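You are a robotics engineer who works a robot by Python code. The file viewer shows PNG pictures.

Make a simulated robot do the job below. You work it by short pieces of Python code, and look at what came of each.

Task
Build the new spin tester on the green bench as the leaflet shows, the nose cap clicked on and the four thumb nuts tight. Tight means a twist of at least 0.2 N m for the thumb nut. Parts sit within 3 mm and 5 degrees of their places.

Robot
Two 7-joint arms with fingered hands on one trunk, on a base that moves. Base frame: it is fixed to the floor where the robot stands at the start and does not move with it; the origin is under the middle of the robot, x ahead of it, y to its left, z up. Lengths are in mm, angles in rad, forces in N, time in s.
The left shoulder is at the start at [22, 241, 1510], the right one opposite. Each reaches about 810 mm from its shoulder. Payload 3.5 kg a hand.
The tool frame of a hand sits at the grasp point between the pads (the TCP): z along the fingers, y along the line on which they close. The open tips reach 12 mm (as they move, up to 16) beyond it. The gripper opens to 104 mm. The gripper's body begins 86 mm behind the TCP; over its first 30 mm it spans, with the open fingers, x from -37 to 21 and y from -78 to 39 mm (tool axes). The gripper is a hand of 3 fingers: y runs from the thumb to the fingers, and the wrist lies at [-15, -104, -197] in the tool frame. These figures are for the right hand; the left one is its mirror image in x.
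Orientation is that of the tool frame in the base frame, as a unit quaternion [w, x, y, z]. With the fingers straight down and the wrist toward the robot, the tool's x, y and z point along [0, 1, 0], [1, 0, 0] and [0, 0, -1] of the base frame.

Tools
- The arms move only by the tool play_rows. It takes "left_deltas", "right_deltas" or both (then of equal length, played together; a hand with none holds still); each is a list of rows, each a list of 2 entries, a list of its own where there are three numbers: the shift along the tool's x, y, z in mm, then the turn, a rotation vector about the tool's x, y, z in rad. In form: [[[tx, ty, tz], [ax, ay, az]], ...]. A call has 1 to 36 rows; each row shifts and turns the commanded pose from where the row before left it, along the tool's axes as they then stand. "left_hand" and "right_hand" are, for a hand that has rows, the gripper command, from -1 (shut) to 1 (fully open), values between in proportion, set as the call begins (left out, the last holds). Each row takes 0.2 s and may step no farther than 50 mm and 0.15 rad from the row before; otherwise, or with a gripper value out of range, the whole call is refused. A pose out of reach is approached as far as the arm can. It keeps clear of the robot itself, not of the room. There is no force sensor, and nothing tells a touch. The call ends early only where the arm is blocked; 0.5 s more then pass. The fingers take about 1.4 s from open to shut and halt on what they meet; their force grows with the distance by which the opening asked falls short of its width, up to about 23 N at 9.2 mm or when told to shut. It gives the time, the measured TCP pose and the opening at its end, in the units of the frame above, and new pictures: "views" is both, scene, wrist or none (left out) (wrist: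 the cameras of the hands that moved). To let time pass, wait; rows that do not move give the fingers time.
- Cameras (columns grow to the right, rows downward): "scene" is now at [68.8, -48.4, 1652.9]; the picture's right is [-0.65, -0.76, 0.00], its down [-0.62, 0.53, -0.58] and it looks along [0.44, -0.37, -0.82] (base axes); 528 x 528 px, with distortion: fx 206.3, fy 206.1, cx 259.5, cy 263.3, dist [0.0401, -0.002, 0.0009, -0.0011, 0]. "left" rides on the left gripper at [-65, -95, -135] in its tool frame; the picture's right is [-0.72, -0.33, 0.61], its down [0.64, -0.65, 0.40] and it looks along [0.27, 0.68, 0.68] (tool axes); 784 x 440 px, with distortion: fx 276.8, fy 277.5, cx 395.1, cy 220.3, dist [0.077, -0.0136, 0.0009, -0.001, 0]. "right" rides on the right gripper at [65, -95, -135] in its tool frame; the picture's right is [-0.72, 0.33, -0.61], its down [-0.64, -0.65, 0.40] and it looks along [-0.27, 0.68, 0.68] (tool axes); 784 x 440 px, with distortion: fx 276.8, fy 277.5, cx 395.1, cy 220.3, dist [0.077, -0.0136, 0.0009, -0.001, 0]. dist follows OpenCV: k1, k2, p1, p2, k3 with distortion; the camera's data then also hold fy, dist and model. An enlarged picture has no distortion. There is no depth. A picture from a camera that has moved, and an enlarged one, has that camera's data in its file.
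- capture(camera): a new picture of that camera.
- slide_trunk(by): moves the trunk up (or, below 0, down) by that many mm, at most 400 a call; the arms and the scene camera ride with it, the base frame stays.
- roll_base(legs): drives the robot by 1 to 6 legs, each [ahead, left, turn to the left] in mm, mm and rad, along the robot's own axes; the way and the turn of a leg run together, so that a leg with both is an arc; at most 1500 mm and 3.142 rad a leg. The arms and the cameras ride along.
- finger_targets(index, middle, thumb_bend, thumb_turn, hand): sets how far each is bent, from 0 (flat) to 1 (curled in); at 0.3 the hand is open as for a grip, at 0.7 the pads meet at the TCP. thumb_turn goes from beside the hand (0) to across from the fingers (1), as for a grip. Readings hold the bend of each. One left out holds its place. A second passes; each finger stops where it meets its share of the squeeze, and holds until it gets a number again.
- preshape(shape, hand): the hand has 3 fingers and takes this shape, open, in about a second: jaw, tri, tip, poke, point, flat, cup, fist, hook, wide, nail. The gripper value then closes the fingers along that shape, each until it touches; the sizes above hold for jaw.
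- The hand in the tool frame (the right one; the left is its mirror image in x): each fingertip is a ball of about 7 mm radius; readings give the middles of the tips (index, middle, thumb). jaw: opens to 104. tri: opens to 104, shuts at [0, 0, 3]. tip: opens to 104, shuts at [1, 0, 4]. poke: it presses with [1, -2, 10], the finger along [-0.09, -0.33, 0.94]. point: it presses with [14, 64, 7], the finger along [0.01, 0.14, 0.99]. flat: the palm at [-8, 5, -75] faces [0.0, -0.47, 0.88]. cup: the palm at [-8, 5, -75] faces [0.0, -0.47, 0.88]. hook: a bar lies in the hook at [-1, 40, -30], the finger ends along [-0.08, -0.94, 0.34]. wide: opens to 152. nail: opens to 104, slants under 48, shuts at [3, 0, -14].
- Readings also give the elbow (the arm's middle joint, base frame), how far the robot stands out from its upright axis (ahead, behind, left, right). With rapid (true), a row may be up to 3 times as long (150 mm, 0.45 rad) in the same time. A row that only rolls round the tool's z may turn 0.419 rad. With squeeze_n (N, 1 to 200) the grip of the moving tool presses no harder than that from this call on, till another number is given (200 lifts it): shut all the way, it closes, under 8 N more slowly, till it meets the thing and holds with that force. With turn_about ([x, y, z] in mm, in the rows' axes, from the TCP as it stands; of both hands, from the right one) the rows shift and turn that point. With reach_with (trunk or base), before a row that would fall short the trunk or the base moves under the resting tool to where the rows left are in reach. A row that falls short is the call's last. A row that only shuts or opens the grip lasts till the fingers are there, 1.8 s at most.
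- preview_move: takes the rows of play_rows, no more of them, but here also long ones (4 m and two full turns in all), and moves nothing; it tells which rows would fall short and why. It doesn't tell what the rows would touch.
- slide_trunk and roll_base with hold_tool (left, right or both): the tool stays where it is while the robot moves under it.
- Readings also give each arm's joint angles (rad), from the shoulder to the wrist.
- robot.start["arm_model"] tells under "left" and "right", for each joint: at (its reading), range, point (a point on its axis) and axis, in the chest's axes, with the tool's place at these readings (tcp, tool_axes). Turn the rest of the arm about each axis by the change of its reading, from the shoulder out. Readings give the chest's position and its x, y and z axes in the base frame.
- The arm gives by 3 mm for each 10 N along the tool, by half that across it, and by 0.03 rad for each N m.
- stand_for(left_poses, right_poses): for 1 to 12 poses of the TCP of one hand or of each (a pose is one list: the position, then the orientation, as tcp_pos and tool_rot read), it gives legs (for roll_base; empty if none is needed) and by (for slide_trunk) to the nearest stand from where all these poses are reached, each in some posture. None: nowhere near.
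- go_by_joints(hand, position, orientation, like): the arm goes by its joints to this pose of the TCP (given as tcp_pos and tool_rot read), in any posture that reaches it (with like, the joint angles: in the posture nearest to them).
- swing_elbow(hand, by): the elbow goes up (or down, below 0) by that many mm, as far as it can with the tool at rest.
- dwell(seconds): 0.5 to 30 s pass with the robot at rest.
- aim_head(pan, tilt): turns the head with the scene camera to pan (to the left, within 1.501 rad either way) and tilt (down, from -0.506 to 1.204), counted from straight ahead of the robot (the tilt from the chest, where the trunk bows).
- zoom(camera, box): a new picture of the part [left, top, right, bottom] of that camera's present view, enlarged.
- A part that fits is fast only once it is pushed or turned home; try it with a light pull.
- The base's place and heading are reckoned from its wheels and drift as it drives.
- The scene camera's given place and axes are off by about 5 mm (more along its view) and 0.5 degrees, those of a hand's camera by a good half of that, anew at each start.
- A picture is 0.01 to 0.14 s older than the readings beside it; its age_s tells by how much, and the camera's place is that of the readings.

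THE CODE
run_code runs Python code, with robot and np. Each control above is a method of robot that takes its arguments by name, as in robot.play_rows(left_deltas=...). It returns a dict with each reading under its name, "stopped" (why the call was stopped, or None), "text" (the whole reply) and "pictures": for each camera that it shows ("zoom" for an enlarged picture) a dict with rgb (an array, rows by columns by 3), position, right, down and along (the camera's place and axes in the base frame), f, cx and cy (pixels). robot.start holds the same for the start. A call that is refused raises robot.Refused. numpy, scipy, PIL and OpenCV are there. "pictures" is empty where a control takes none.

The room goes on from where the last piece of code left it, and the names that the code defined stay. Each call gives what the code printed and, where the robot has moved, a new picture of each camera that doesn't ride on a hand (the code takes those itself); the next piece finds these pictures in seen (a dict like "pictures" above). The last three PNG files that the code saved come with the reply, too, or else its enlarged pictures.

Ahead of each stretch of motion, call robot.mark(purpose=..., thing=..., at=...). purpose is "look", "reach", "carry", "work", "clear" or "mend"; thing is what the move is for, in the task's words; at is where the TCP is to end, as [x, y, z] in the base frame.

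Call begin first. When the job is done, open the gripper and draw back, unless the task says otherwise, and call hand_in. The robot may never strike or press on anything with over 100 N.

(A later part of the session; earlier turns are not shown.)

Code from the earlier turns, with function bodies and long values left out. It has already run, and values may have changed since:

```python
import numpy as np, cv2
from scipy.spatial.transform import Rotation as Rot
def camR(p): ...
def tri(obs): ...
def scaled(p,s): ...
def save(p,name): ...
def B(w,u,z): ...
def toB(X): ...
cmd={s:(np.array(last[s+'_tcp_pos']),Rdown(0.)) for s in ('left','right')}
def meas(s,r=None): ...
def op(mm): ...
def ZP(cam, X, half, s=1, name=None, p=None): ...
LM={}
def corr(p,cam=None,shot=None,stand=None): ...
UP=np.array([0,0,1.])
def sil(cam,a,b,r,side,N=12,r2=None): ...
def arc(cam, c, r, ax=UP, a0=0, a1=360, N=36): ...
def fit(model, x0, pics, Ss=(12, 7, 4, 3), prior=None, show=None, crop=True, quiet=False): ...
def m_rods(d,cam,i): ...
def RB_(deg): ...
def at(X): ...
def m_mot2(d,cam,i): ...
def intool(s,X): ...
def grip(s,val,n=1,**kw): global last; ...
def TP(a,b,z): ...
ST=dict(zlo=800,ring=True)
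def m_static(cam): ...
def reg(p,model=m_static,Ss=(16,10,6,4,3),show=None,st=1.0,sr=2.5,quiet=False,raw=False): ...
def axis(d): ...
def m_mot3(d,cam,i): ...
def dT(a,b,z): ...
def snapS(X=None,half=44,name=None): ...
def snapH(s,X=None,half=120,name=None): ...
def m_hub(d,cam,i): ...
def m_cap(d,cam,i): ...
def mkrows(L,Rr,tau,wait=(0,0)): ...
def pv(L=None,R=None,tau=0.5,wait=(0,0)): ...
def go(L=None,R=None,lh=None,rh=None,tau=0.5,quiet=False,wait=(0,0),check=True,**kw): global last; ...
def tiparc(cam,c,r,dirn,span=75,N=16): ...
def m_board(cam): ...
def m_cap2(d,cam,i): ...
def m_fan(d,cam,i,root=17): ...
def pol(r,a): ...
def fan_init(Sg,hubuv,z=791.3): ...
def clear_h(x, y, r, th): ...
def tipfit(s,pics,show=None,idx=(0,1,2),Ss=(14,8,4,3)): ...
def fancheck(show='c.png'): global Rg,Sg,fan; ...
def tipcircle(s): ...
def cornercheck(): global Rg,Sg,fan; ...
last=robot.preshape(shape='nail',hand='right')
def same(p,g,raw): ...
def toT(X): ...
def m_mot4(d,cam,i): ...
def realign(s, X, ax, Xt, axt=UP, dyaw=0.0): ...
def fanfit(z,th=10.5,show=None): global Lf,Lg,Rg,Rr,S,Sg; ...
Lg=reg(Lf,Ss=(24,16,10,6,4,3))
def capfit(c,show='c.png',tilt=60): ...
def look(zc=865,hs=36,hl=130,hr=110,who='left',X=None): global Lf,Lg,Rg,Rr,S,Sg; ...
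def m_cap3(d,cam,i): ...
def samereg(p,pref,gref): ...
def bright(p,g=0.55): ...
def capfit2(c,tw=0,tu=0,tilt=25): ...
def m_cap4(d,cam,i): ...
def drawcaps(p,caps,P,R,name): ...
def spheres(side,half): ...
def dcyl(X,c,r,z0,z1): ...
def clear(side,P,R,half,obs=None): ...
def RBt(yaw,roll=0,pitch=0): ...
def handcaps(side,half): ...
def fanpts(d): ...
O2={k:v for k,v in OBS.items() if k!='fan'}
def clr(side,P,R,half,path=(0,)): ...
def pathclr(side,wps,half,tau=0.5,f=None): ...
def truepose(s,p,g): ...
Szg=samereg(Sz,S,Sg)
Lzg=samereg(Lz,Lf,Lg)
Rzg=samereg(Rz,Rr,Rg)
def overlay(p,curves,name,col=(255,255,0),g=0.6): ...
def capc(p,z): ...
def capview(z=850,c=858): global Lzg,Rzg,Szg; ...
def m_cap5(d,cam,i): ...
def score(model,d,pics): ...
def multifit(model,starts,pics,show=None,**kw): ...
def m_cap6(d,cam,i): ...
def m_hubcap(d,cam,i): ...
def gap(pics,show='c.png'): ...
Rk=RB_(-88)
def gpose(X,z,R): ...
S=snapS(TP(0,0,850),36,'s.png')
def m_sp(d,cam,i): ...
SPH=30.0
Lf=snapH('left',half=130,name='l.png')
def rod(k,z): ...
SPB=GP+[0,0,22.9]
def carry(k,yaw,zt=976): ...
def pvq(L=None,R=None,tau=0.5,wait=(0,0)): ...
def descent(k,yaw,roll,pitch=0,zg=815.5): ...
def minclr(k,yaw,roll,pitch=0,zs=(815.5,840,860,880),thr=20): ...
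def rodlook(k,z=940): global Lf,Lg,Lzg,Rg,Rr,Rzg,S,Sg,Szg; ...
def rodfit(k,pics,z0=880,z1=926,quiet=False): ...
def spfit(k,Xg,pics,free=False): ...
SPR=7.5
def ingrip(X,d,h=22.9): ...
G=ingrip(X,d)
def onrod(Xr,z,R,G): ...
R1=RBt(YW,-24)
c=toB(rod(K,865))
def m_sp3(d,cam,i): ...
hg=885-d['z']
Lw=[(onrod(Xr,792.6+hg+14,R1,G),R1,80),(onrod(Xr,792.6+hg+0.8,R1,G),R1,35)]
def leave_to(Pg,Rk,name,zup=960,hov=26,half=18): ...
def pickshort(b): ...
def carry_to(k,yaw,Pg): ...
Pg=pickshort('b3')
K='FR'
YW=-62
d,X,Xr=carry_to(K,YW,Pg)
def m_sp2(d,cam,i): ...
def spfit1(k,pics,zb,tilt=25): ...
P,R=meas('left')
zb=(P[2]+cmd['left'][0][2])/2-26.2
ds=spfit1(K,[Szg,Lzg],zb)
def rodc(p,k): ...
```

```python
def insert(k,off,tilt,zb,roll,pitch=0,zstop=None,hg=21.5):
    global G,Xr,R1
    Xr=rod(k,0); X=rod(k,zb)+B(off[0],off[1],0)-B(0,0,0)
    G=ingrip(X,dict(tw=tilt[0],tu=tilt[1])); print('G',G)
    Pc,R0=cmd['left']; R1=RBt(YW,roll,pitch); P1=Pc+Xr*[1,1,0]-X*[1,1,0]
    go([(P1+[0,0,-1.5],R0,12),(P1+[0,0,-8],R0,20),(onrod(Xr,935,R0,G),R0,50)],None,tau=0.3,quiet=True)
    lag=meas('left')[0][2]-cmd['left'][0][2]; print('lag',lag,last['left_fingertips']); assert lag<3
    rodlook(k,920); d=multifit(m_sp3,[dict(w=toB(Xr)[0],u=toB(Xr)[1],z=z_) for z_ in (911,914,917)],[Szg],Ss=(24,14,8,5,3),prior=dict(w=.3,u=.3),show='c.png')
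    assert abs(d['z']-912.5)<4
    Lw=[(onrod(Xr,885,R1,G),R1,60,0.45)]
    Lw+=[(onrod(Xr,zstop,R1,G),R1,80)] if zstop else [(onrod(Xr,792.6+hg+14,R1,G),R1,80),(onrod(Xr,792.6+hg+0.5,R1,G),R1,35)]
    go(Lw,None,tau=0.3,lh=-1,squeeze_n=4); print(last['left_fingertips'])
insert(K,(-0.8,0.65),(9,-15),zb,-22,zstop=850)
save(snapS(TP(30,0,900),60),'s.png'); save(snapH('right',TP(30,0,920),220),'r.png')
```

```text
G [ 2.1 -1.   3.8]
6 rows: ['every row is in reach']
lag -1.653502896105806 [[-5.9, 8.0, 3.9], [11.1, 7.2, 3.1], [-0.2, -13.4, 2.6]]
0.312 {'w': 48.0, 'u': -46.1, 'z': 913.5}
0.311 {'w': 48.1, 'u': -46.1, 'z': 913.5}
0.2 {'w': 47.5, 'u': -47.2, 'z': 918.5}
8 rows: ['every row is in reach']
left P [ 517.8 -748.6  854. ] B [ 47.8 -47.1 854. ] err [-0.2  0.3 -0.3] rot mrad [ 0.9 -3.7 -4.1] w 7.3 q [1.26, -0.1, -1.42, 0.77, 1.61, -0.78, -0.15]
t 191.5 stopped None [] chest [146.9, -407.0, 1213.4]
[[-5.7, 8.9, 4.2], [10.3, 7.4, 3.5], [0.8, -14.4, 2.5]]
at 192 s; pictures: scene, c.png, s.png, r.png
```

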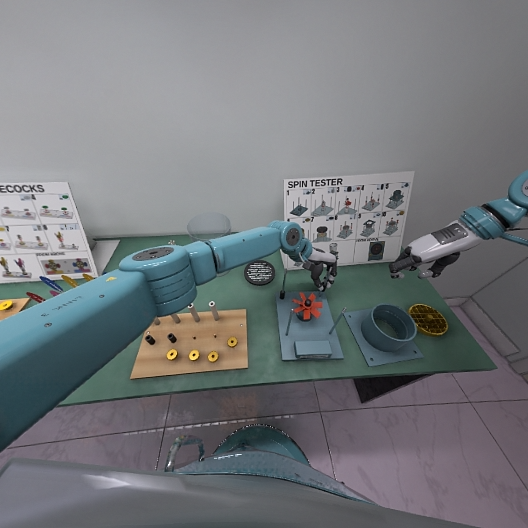

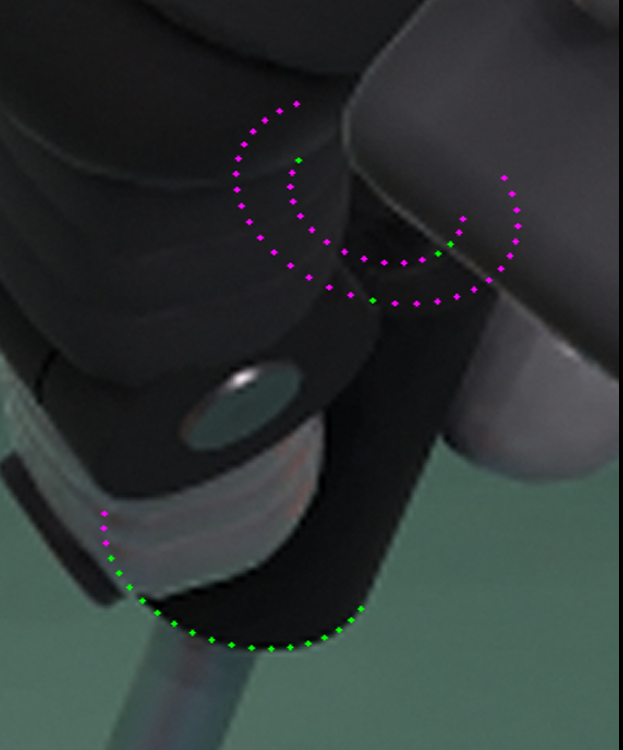

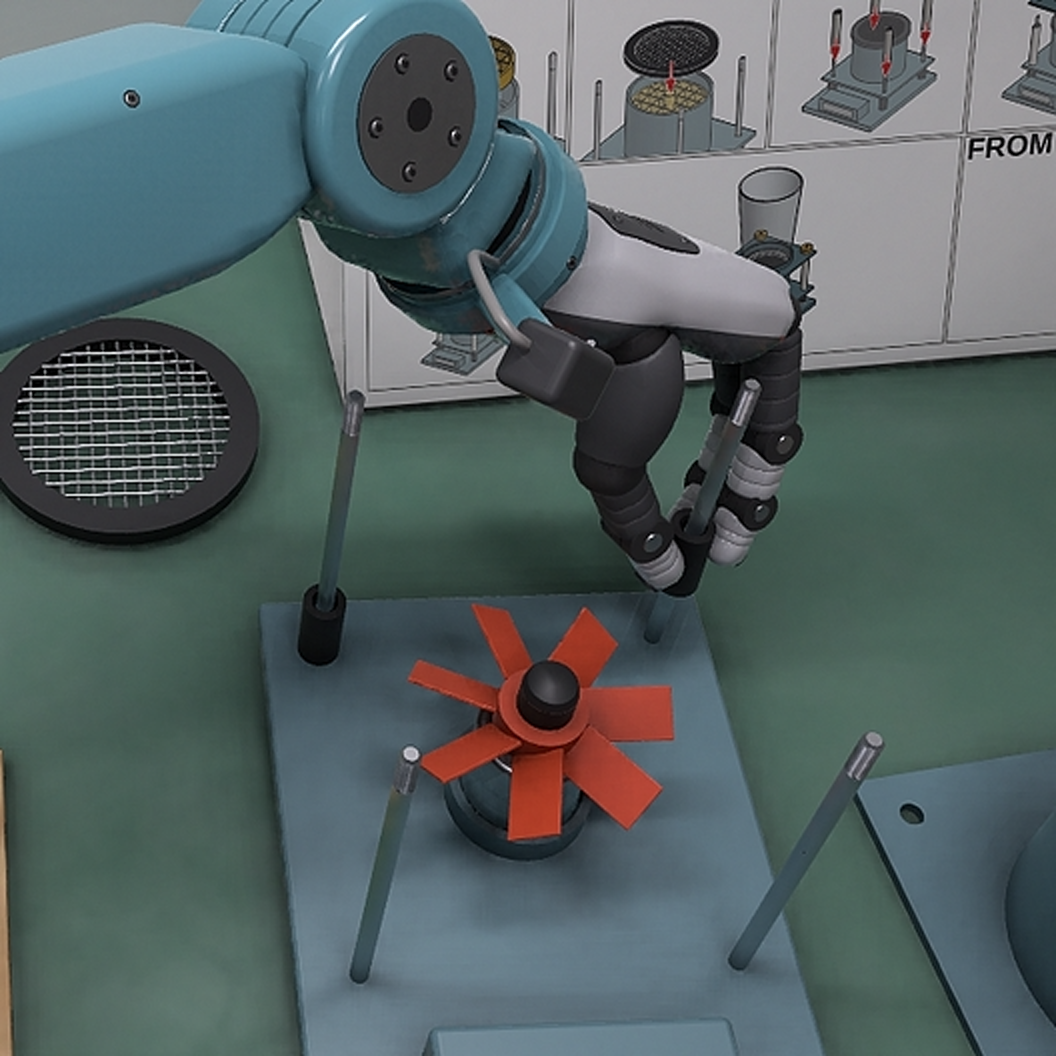

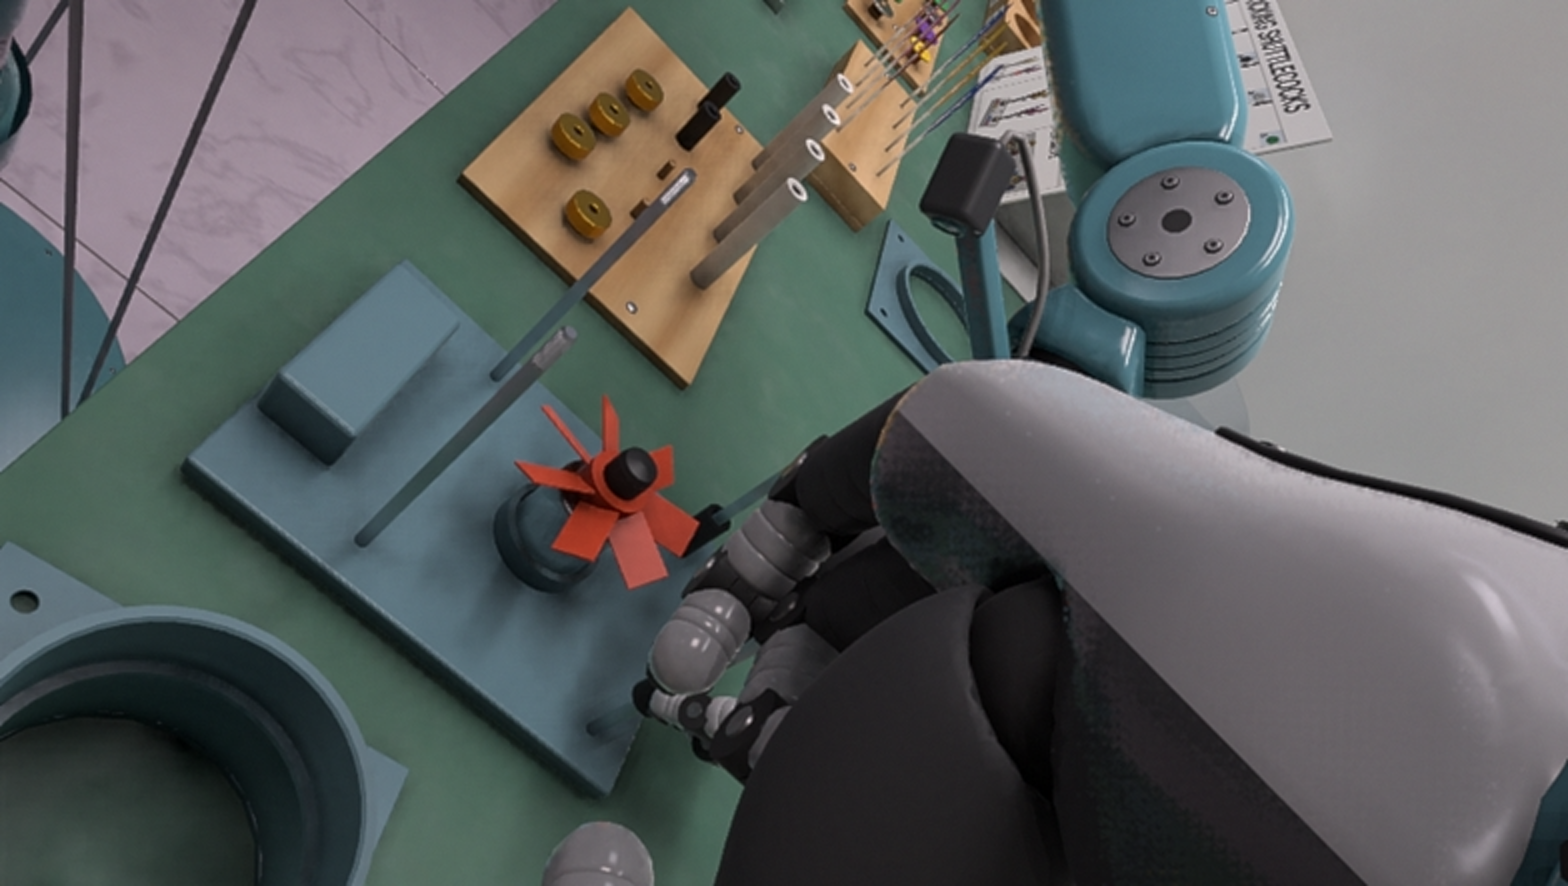

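```python
P,R=meas('left'); S=snapS(TP(30,0,900),60); Sg=reg(S,quiet=True); Rr=snapH('right',TP(30,0,920),220); Rg=reg(Rr,quiet=True)
X1,e1=tri([(Sg,419,114),(Rg,1178,221)]); print('wrist cover centre',intool('left',X1),e1,toB(X1),'wrist',toB(P+R@[15,-104,-197]),'elbow',toB(last['left_elbow']))
C={k:v for k,v in handcaps('left',11).items() if k in ('w','p1','p2')}; C['x']=([12,-65,-155],[13,-78,-168],40)
drawcaps(Sg,C,P,R,'s.png')
print(toB(rod('FL',932)), R.T@(rod('FL',932.4+37)-P))
```

```text
wrist cover centre [ -17.   -99.8 -198. ] [0.4 0.4] [  52.4   68.  1044.2] wrist [  76.4   85.4 1031.4] elbow [ -84.6  309.6 1094.1]
[ 53.   73.6 932. ] [  13.6 -104.5 -129.7]
at 192 s; pictures: s.png
```

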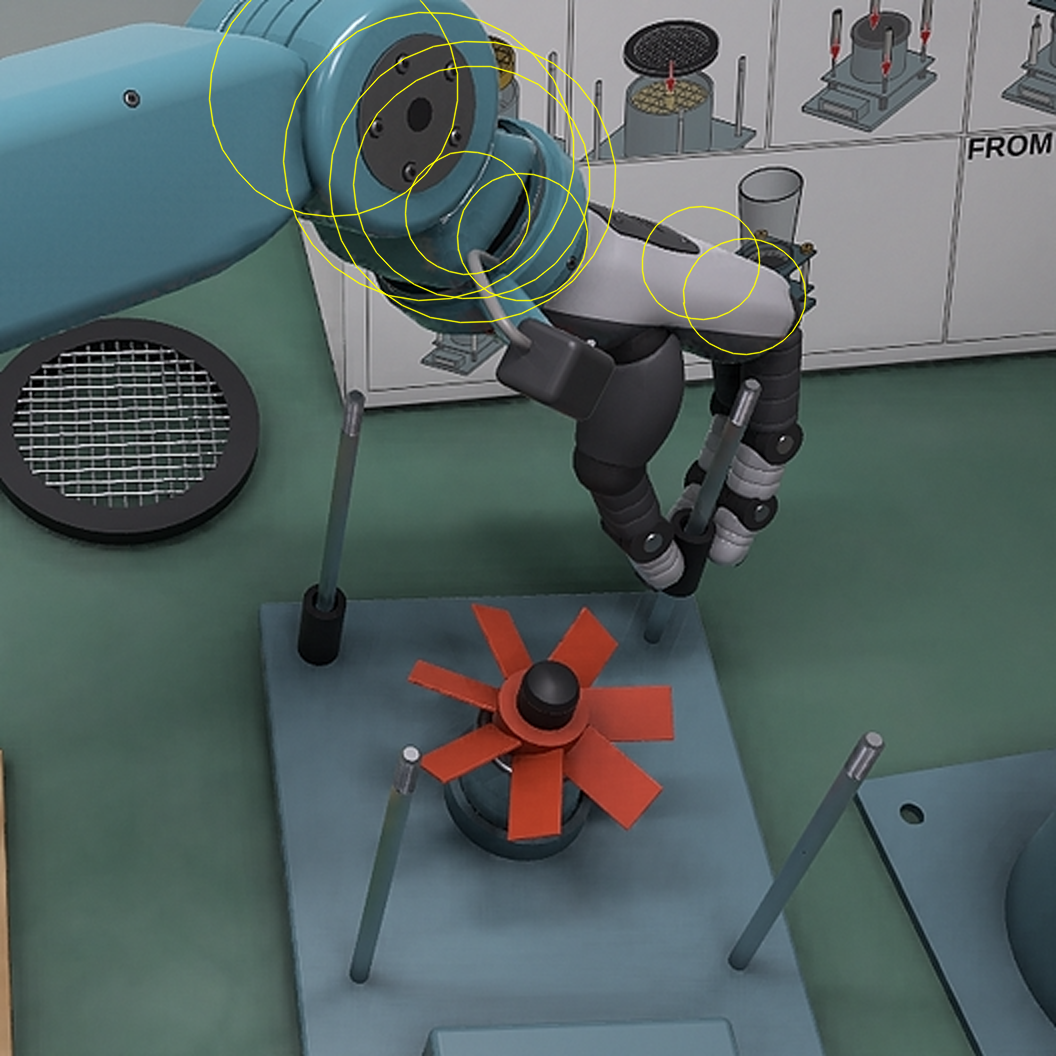

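```python
r=go([(onrod(Xr,792.6+21.5+8,R1,G),R1,50)],None,tau=0.3)
save(snapS(TP(30,0,900),60),'s0.png')
Pg=gpose(LM['b2'],807.5,Rk)
r=leave_to(Pg,Rk,'short spacer')
Pg=pickshort('b2')
def carry_to(k,yaw,Pg):
    robot.mark(purpose='carry',thing='short spacer',at=at(rod(k,819)))
    R0=RB_(yaw); Ph=rod(k,936.5)-R0@SPB
    Lw=[(Pg+[0,0,30],None,70),(Pg+dT(0,-12,92),None,150),(B(-55,190,974),R0,220),(np.r_[Ph[:2],976],R0,220),(Ph,R0,45)]
    go(Lw,None,tau=0.5); print(last['left_fingertips'])
    rodlook(k); zb=(meas('left')[0][2]+cmd['left'][0][2])/2-26.2
    ds=spfit1(k,[Szg,Lzg,Rzg],zb)
    overlay(Szg,rodc(Szg,k)+m_sp2(ds[0],Szg['position'],0),'s.png'); overlay(Rzg,rodc(Rzg,k)+m_sp2(ds[0],Rzg['position'],0),'r.png')
    return ds,zb
K='NR'; YW=-70
print(minclr(K,YW,-23))
ds,zb=carry_to(K,YW,Pg)
```

```text
5 rows: ['every row is in reach']
left P [ 516.7 -748.6  825.2] B [ 46.8 -47.4 825.2] err [-1.3  0.3 -1.2] rot mrad [ 0.7 -5.7 -6. ] w 7.3 q [1.21, -0.15, -1.39, 0.64, 1.63, -0.76, -0.26]
t 192.9 stopped None [] chest [147.0, -407.1, 1213.4]
left width 21.4 tips [[-6.3, 17.9, 4.3], [11.3, 18.0, 4.2], [-0.3, -19.1, 3.2]] bend [0.62, 0.62, 0.62, 1.0] t 194.1 None
22 {'FL': (18.8, 'w', 0), 'FR': (5.0, 't3', 0), 'NL': (44.9, 'i3', 11), 'NR': (92.3, 'i3', 8), 'mot': (31.7, 't2', 0), 'shaft': (40.9, 't2', 0), 'w1': (47.3, 't2', 21), 'w2': (33.4, 'm2', 20), 'w3': (31.3, 'm1', 21), 'w4': (51.3, 'm3', 15), 'b1': (27.8, 't3', 21), 'b2': (12.5, 't3', 21), 'tube': (133.9, 'w', 0), 'duct': (111.7, 'i3', 0), 'fan': (7.8, 't2', 0)}
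22 rows: ['every row is in reach']
left P [ 538.3 -303.9  835.8] B [-56.5 385.6 835.8] err [ 0.5 -0.6 -1.4] rot mrad [-0.5 -4.  -3. ] w 21.6 q [1.34, 1.33, -1.82, 2.04, 1.78, -0.61, -0.96]
t 199.0 stopped None [] chest [147.0, -407.0, 1213.2]
{'w': (-54.39, 0.03), 'u': (386.42, 0.04), 'z': (784.6, 0.01)} inl 45 / 56
shift [ 0.3 -0.2] score 0.7482107334795884
5 rows: ['every row is in reach']
left width 6.2 tips [[-5.5, 10.0, 4.6], [11.6, 8.1, 4.0], [0.4, -13.1, 3.0]] bend [0.67, 0.7, 0.66, 1.0] t 201.9 None
{'NR': (11.1, np.str_('p1')), 'fan': (16.6, 't2')}
18 rows: ['every row is in reach']
left P [ 400.5 -709.9  962. ] B [-75.6 -42.7 962. ] err [-1.7  0.4 -1.1] rot mrad [-0.1  2.  -8.4] w 5.7 q [1.56, 0.02, -1.6, 1.67, 1.02, -1.03, 0.72]
t 205.9 stopped None [] chest [147.1, -407.1, 1213.0]
[[-6.9, 9.5, 4.6], [10.3, 6.8, 3.4], [0.4, -13.1, 3.0]]
scene 0.31 offset -0.4 0.4 tilt -6 -41
left 0.74 offset -0.4 0.8 tilt -38 -60
right 0.46 offset -0.3 1.9 tilt -52 -42
at 206 s; pictures: scene, p.png, s.png, r.png
```

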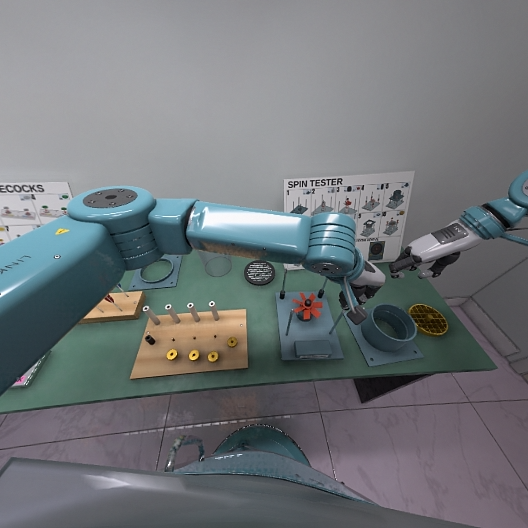

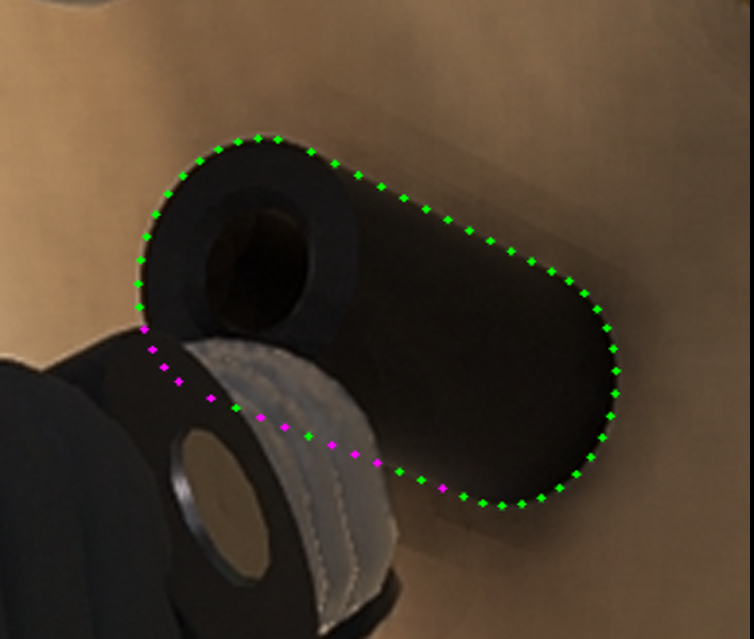

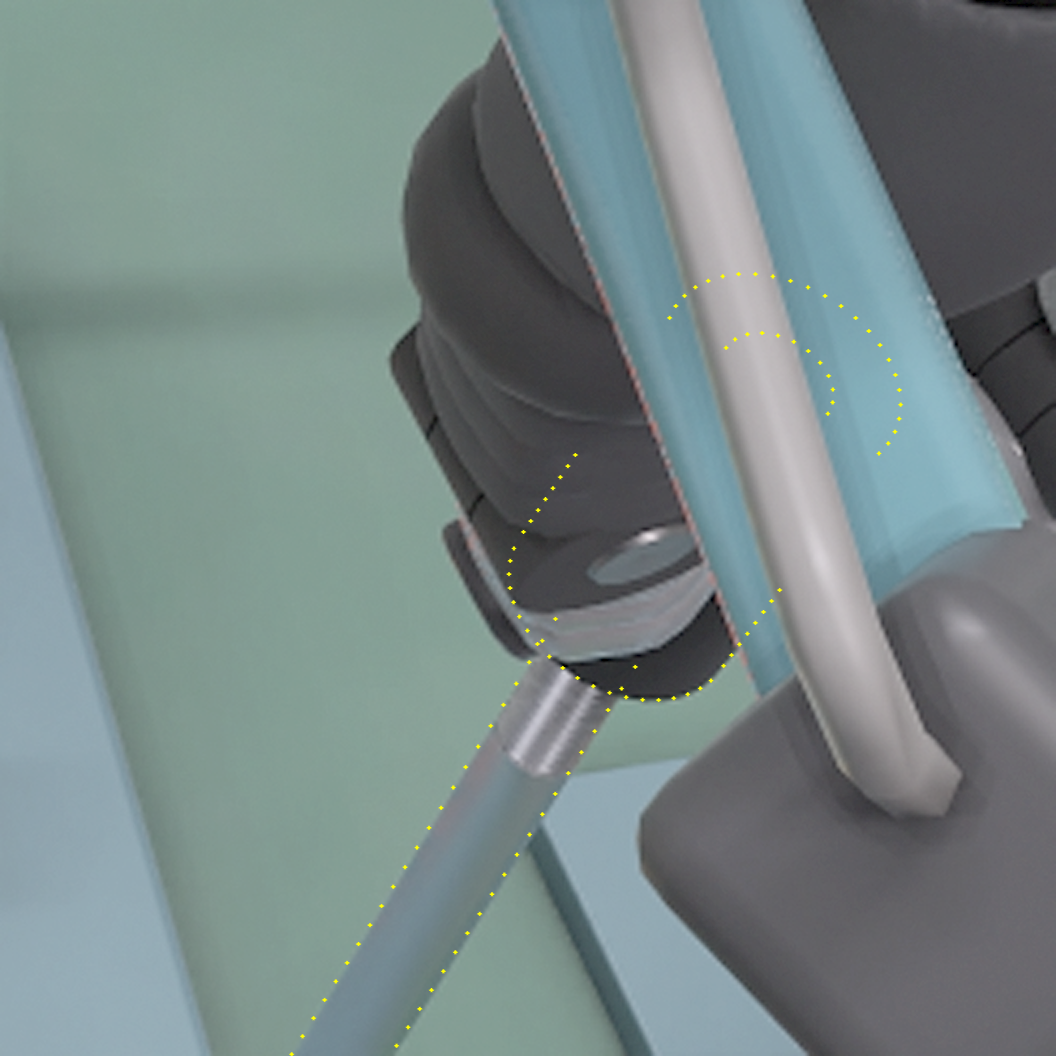

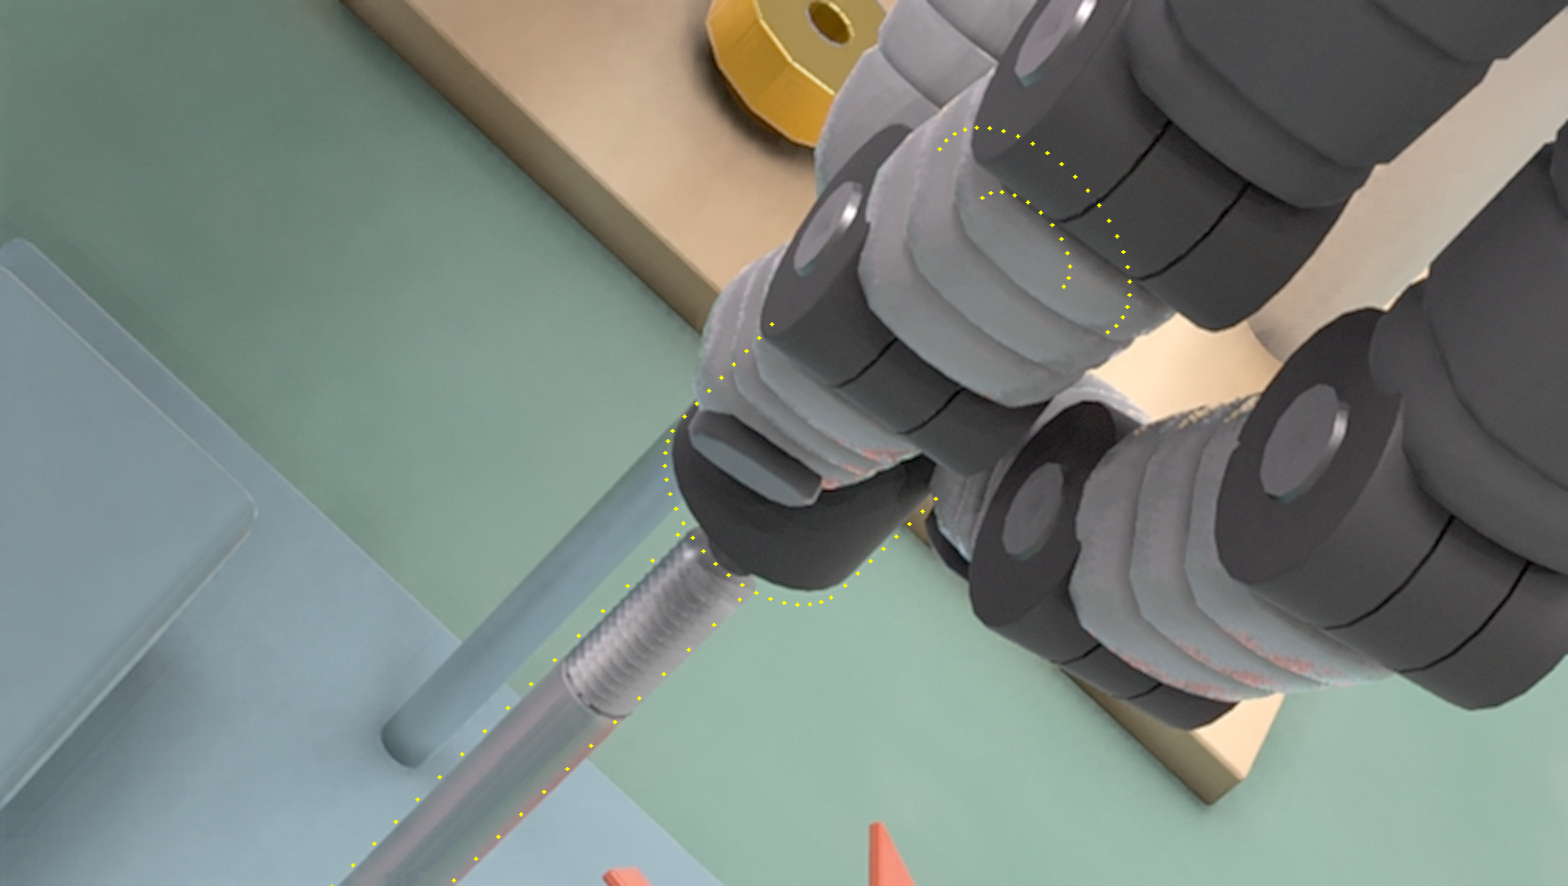

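```python
_hc=handcaps
def handcaps(side,half):
    C=_hc(side,half); s=-1 if side=='right' else 1
    C['x']=([12*s,-65,-155],[13*s,-78,-168],41); return C
print(minclr('NR',-70,-23),minclr('NR',-76,-23),minclr('NL',-110,30),minclr('NL',-95,28),minclr('NL',-20,-23))
def insert(k,off,tilt,zb,roll,pitch=0,short=0.5,hg=21.5,yaw1=None):
    global G,Xr,R1
    Xr=rod(k,0); X=rod(k,zb)+B(off[0],off[1],0)-B(0,0,0)
    G=ingrip(X,dict(tw=tilt[0],tu=tilt[1])); print('G',G)
    Pc,R0=cmd['left']; R1=RBt(YW if yaw1 is None else yaw1,roll,pitch); P1=Pc+Xr*[1,1,0]-X*[1,1,0]
    go([(P1+[0,0,-1.5],R0,12),(P1+[0,0,-8],R0,20),(onrod(Xr,935,R0,G),R0,50)],None,tau=0.3,quiet=True)
    lag=meas('left')[0][2]-cmd['left'][0][2]; print('lag',lag,last['left_fingertips']); assert lag<3
    rodlook(k,920); ds=spfit1(k,[Lzg],912.8); c=toB(Xr); assert np.hypot(ds[0]['w']-c[0],ds[0]['u']-c[1])<2.5 and score(m_sp2,ds[0],[Lzg])>0.5
    Lw=[(onrod(Xr,885,R1,G),R1,60,0.45),(onrod(Xr,792.6+hg+14+short,R1,G),R1,80),(onrod(Xr,792.6+hg+short,R1,G),R1,35)]
    go(Lw,None,tau=0.3,lh=-1,squeeze_n=4); print(last['left_fingertips'])
insert(K,(-0.5,1.1),(-30,-45),zb,-23,yaw1=-75,short=1.5)
save(snapS(TP(-20,0,860),50),'s.png')
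```

```text
{'NL': (14.5, 'x'), 'NR': (11.1, np.str_('p1')), 'fan': (16.6, 't2')} {'NR': (11.1, np.str_('p1')), 'fan': (13.9, 't2')} {'NL': (15.7, np.str_('m2'))} {'NL': (15.5, np.str_('m2')), 'fan': (19.9, 'm2')} {'NL': (11.1, np.str_('p1')), 'fan': (11.6, 'i1')}
G [ 1.4 -1.   3.9]
6 rows: ['every row is in reach']
lag -0.9834179571998902 [[-7.6, 8.6, 4.9], [11.1, 6.6, 2.7], [0.4, -13.1, 3.0]]
left 0.71 offset 0.2 0.7 tilt -46 -21
12 rows: ['every row is in reach']
left P [ 404.4 -710.2  819.3] B [-71.8 -41.9 819.3] err [-0.4  0.4 -0.4] rot mrad [-0.9 -0.7 -3.5] w 5.7 q [1.19, 0.02, -1.59, 1.18, 1.52, -0.7, -0.01]
t 210.2 stopped None [] chest [147.8, -406.0, 1214.2]
[[-6.2, 9.8, 4.4], [11.5, 8.9, 4.2], [0.4, -13.1, 3.0]]
at 210 s; pictures: scene, s.png
```

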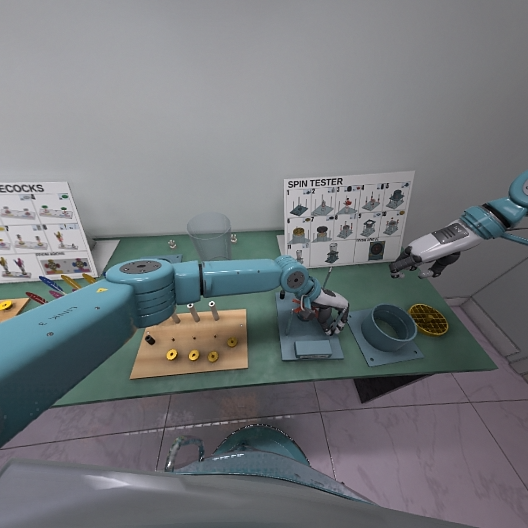

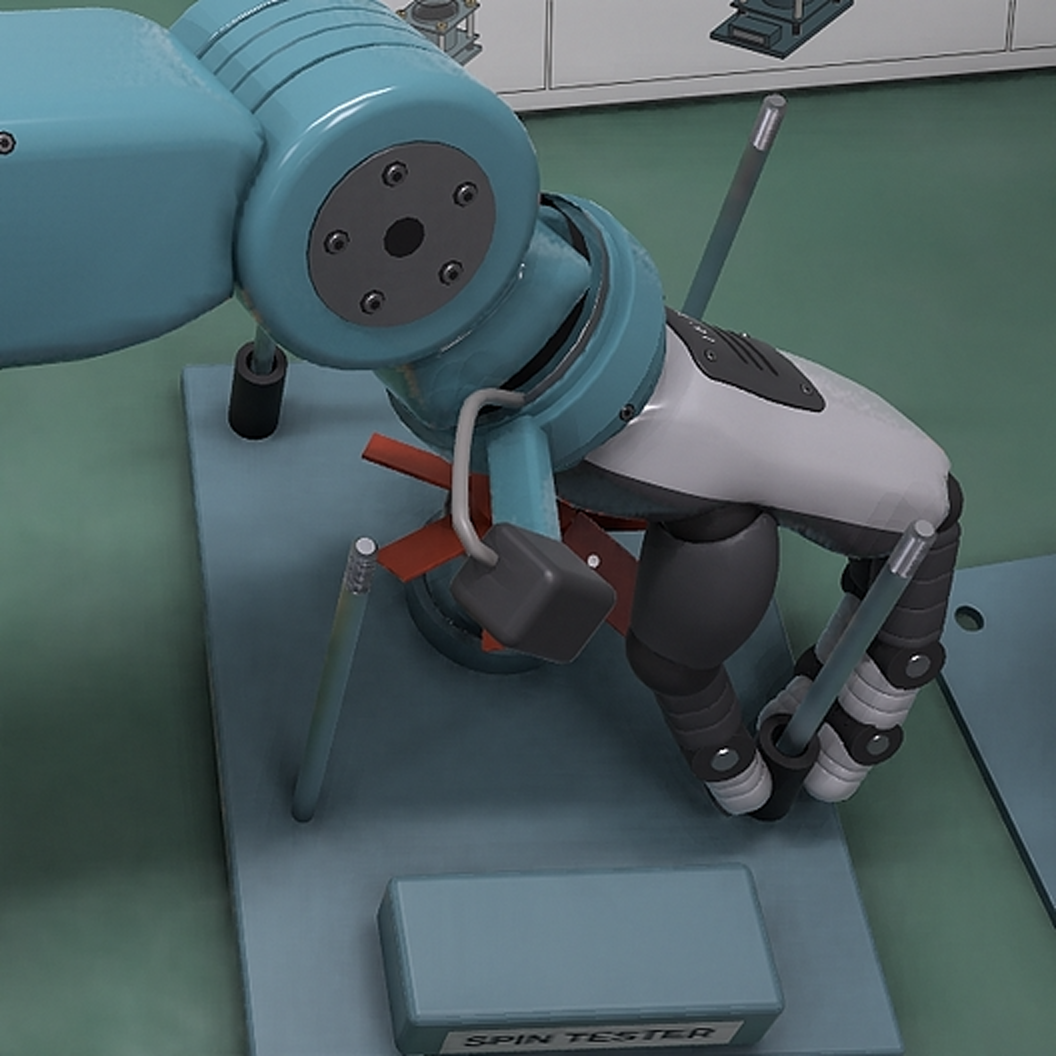

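```python
def leave_to(Pg,Rk,name,zup=960,hov=26,half=18,opn=22):
    Pc,Rc=cmd['left']; g=Pc+Rc@G; yaw0=YW; gb=toB(g); pb=toB(Pg)
    Lw=[(onrod(g,885,Rc,G),Rc,130),(onrod(g,zup,RB_(yaw0),G),RB_(yaw0),130,0.7)]
    Lw+=[(B(0.3*gb[0]+0.7*pb[0],190,zup-2),Rk,240),(Pg+dT(0,-15,92),Rk,220),(Pg+[0,0,55],Rk,140),(Pg+[0,0,hov],Rk,90)]
    robot.mark(purpose='clear',thing=name,at=at(Lw[1][0]))
    grip('left',op(opn),1)
    pathclr('left',Lw,half)
    robot.mark(purpose='reach',thing=name,at=at(Pg))
    return go(Lw,None,tau=0.5)
Pg=gpose(LM['b1'],807.5,Rk)
r=leave_to(Pg,Rk,'short spacer')
Pg=pickshort('b1')
K='NL'; YW=-92
ds,zb=carry_to(K,YW,Pg)
print(pvq(descent(K,YW,27)),minclr(K,YW,27))
```

```text
left width 21.8 tips [[-6.7, 17.7, 4.2], [10.9, 17.8, 4.3], [-0.3, -19.8, 3.6]] bend [0.62, 0.62, 0.62, 1.0] t 211.6 None
22 {'FL': (38.9, 'x', 0), 'FR': (45.8, 'p2', 0), 'NL': (15.9, 'i3', 9), 'NR': (5.0, 't3', 0), 'mot': (29.6, 't1', 0), 'shaft': (32.4, 't1', 0), 'w1': (33.4, 'm2', 20), 'w2': (31.5, 'm1', 21), 'w3': (53.0, 'm3', 15), 'w4': (63.9, 'm3', 14), 'b1': (12.5, 't3', 21), 'tube': (174.6, 'p2', 14), 'duct': (53.9, 'i1', 0), 'fan': (14.1, 't2', 0)}
22 rows: ['every row is in reach']
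left P [ 554.  -248.9  837.9] B [-56.8 442.8 837.9] err [0.7 0.7 0.7] rot mrad [ 1.  -8.2 -3. ] w 22.2 q [1.3, 1.46, -1.77, 1.97, 1.98, -0.68, -1.24]
t 216.2 stopped None [] chest [148.1, -405.9, 1212.3]
{'w': (-54.59, 0.03), 'u': (441.95, 0.04), 'z': (784.6, 0.01)} inl 46 / 56
shift [ 0.1 -0.6] score 0.7778481732007112
5 rows: ['every row is in reach']
left width 6.7 tips [[-5.7, 10.6, 3.6], [10.6, 5.5, 4.2], [-1.0, -13.6, 2.3]] bend [0.67, 0.7, 0.65, 1.0] t 219.4 None
17 rows: ['every row is in reach']
left P [ 440.7 -595.8  961.9] B [-68.8  78.1 961.9] err [ 0.5 -0.1 -1.2] rot mrad [ 1.3 -4.3 -3.9] w 6.2 q [1.65, 0.43, -1.7, 1.95, 1.4, -0.8, 0.13]
t 223.2 stopped None [] chest [147.4, -406.5, 1215.2]
[[-5.7, 10.6, 3.6], [10.8, 7.3, 4.4], [-1.0, -13.6, 2.3]]
scene 0.77 offset 0.0 1.9 tilt -52 -37
left 0.74 offset -0.2 2.0 tilt -46 -39
right 0.6 offset 0.2 4.2 tilt -46 -37
True {'NL': (14.9, np.str_('p2')), 'fan': (18.7, 'm2')}
at 223 s; pictures: scene, p.png, s.png, r.png
```

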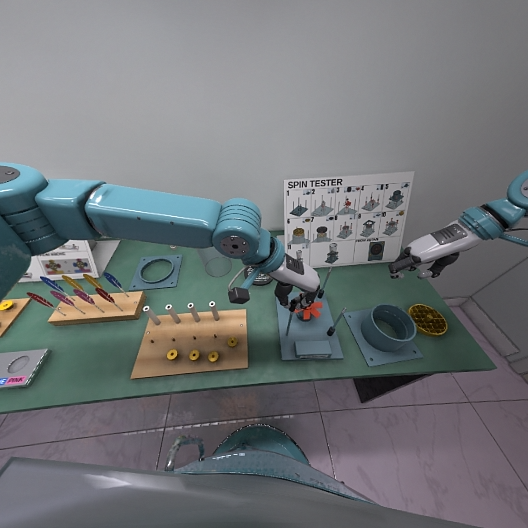

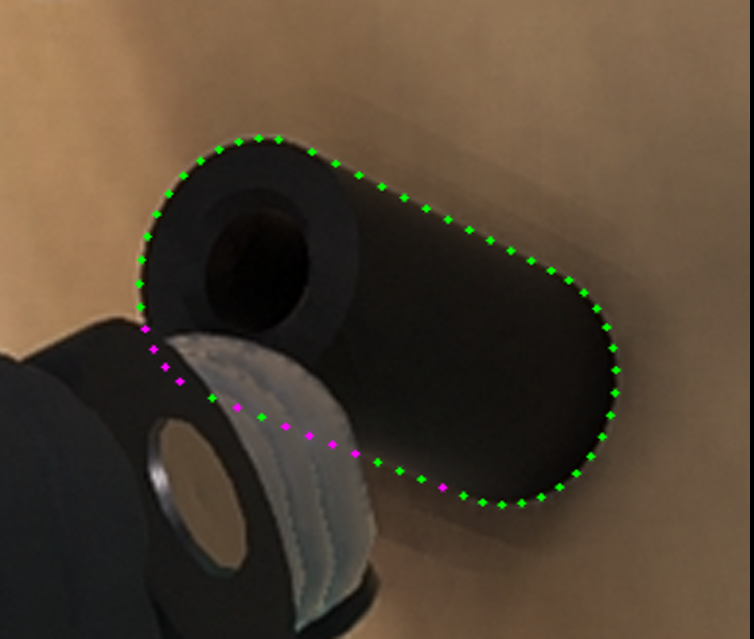

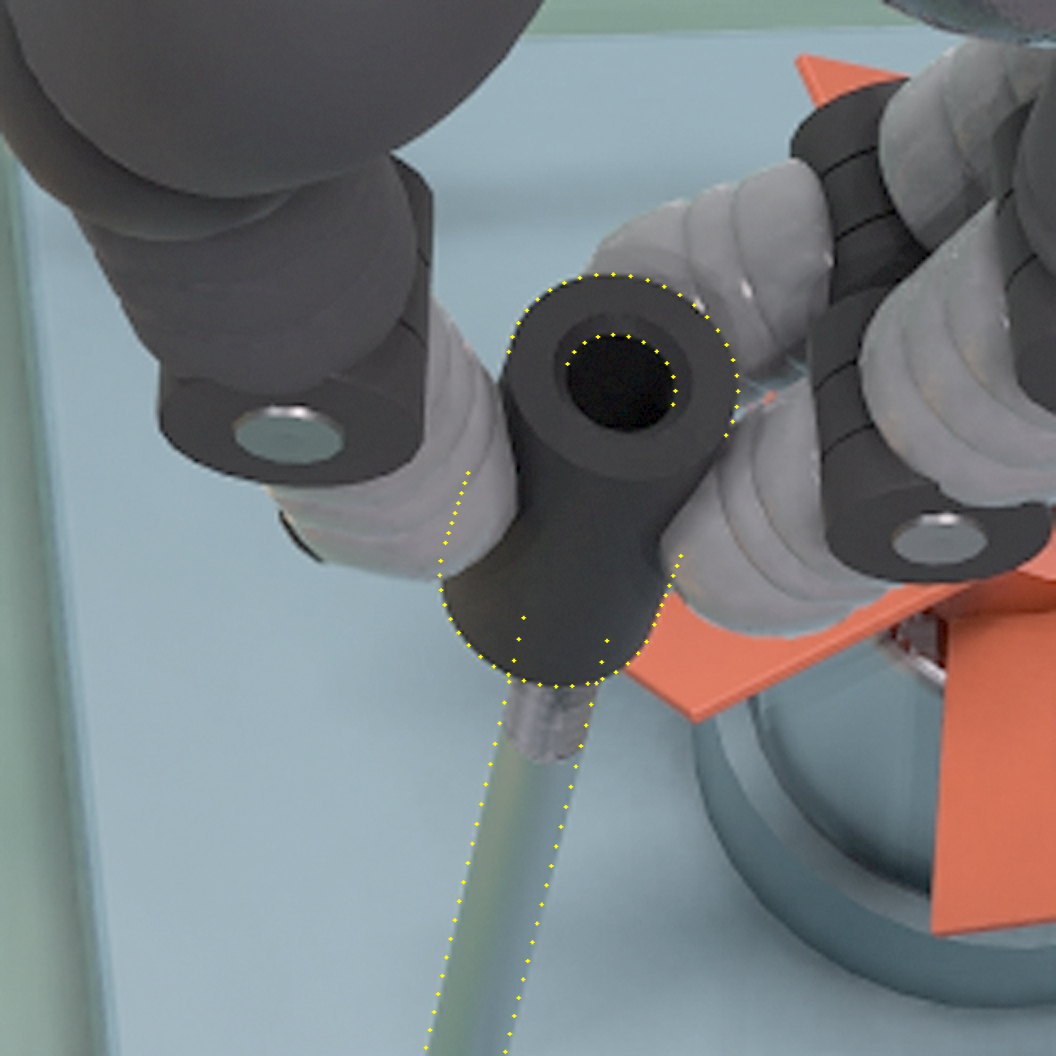

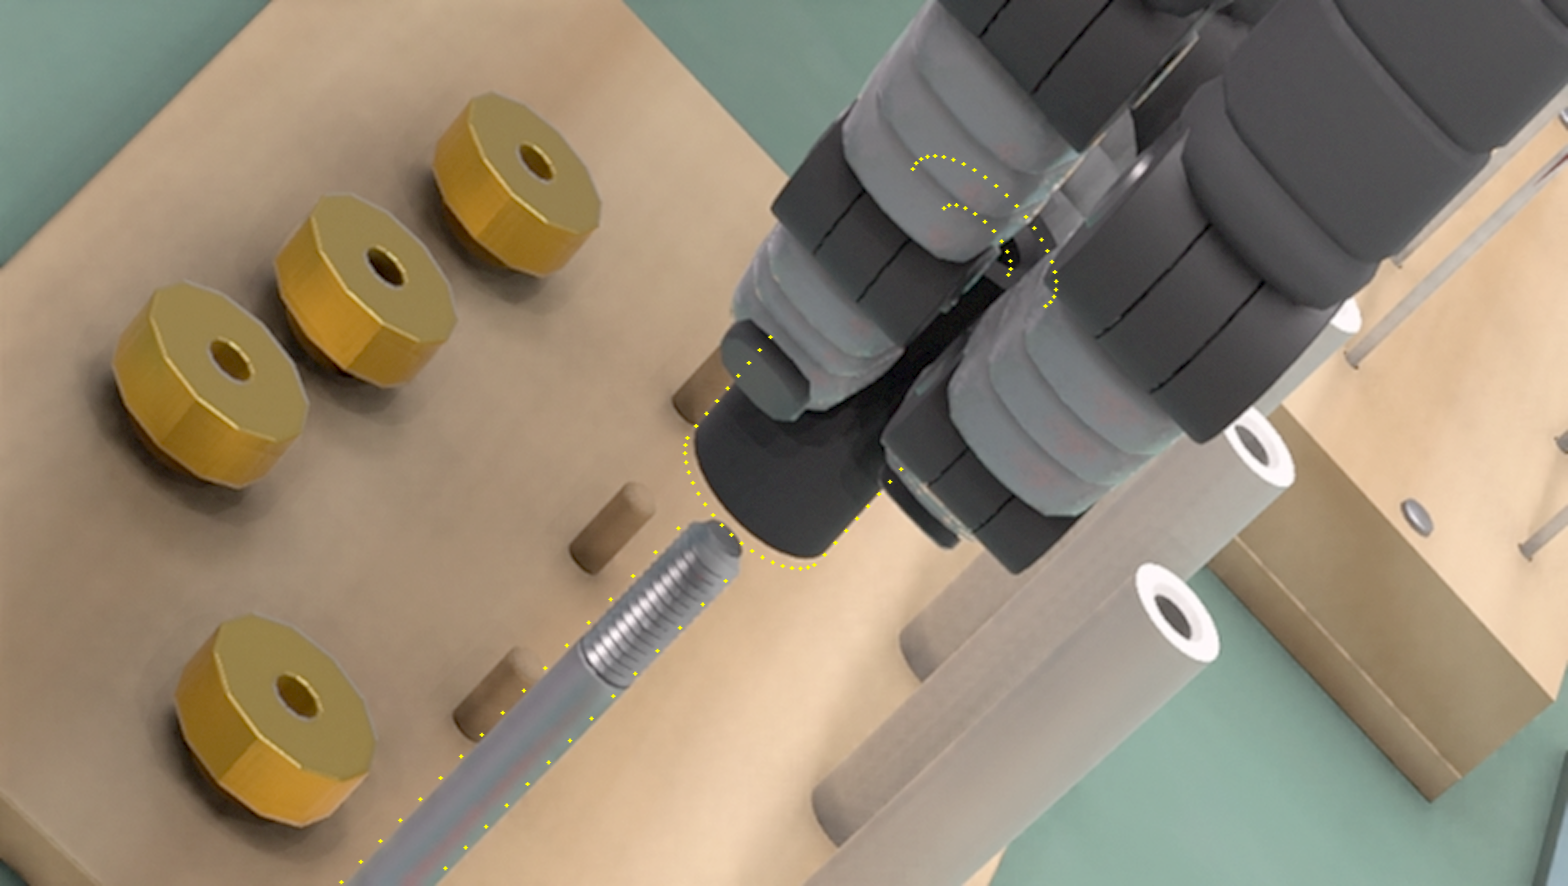

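```python
insert(K,(-0.5,2.3),(-45,-35),zb+0.8,26,short=1.0)
save(snapS(TP(-20,20,860),55),'s.png')
```

```text
G [ 0.9 -1.9  3.1]
6 rows: ['every row is in reach']
lag -0.8371220394955117 [[-5.7, 10.6, 3.6], [10.8, 7.3, 4.4], [-1.0, -13.6, 2.3]]
left 0.72 offset 0.3 0.9 tilt -55 -26
13 rows: ['every row is in reach']
left P [ 439.  -597.2  817.7] B [-70.1  76.3 817.7] err [-1.1 -0.1  0.2] rot mrad [-2.9 -3.3 -2.3] w 5.4 q [1.29, 0.35, -1.91, 1.97, 0.27, -0.9, 0.53]
t 227.6 stopped None [] chest [147.7, -406.2, 1213.7]
[[-5.7, 10.6, 3.6], [10.5, 8.7, 3.6], [-1.0, -13.6, 2.3]]
at 228 s; pictures: scene, s.png
```

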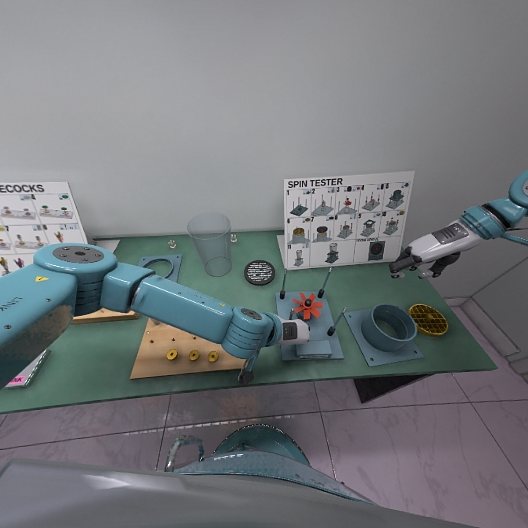

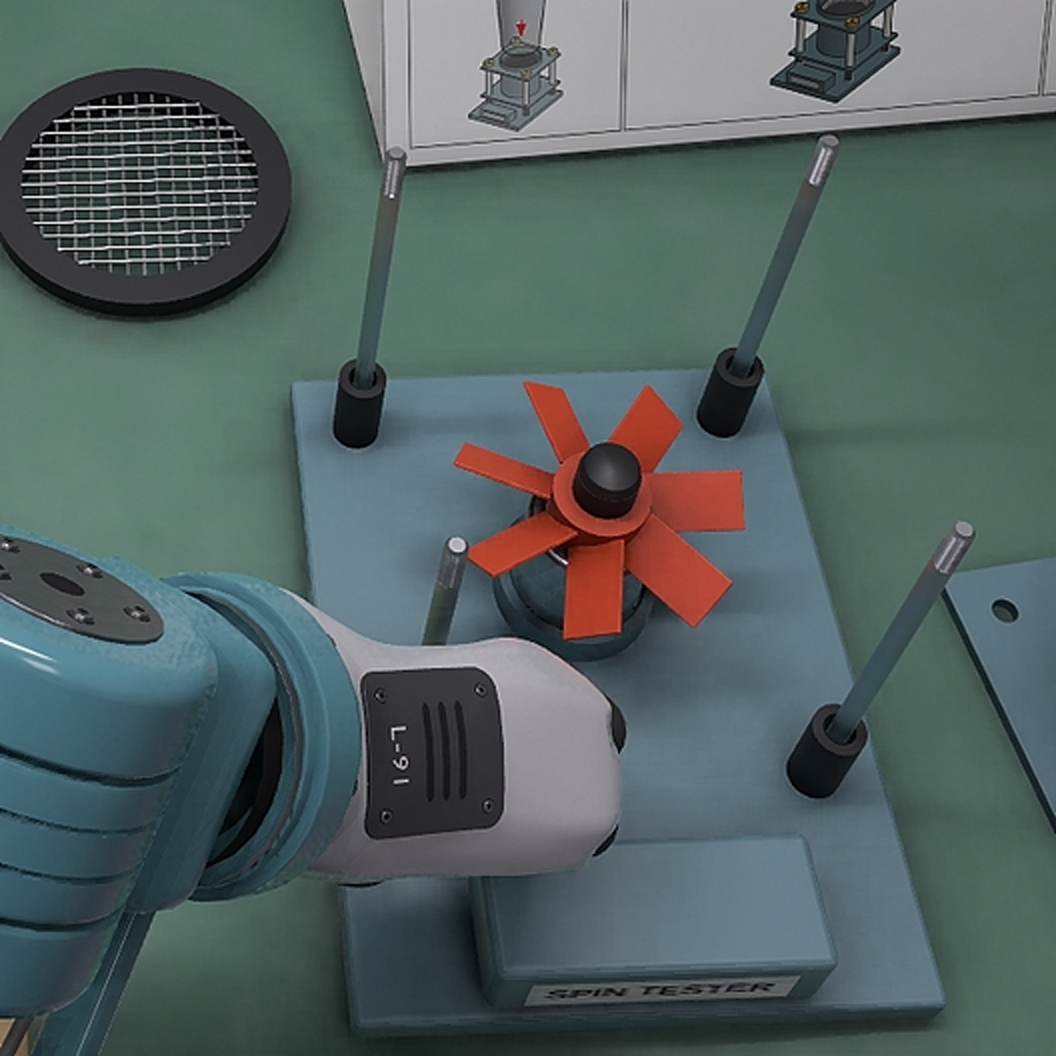

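```python
ST['zlo']=828
Sw=snapS(TP(-20,-60,860),90); Swg=reg(Sw,show=None)
Dz=ZP('scene',B(-76,-184,820),44,2,'d.png'); Dzg=samereg(Dz,Sw,Swg)
Rw_=robot.capture(camera='right')['pictures']['right']; save(scaled(Rw_,2),'r.png')
Mz=ZP('scene',B(185,200,850),50,2,'m.png'); Mzg=samereg(Mz,Sw,Swg)
```

```text
{'x': (0.17, 0.44), 'y': (0.62, 0.46), 'z': (-1.12, 0.41), 'a': (-2.13, 0.86), 'b': (0.41, 0.83), 'c': (-0.12, 0.61)} inl 324 / 365
at 228 s; pictures: d.png, r.png, m.png
```

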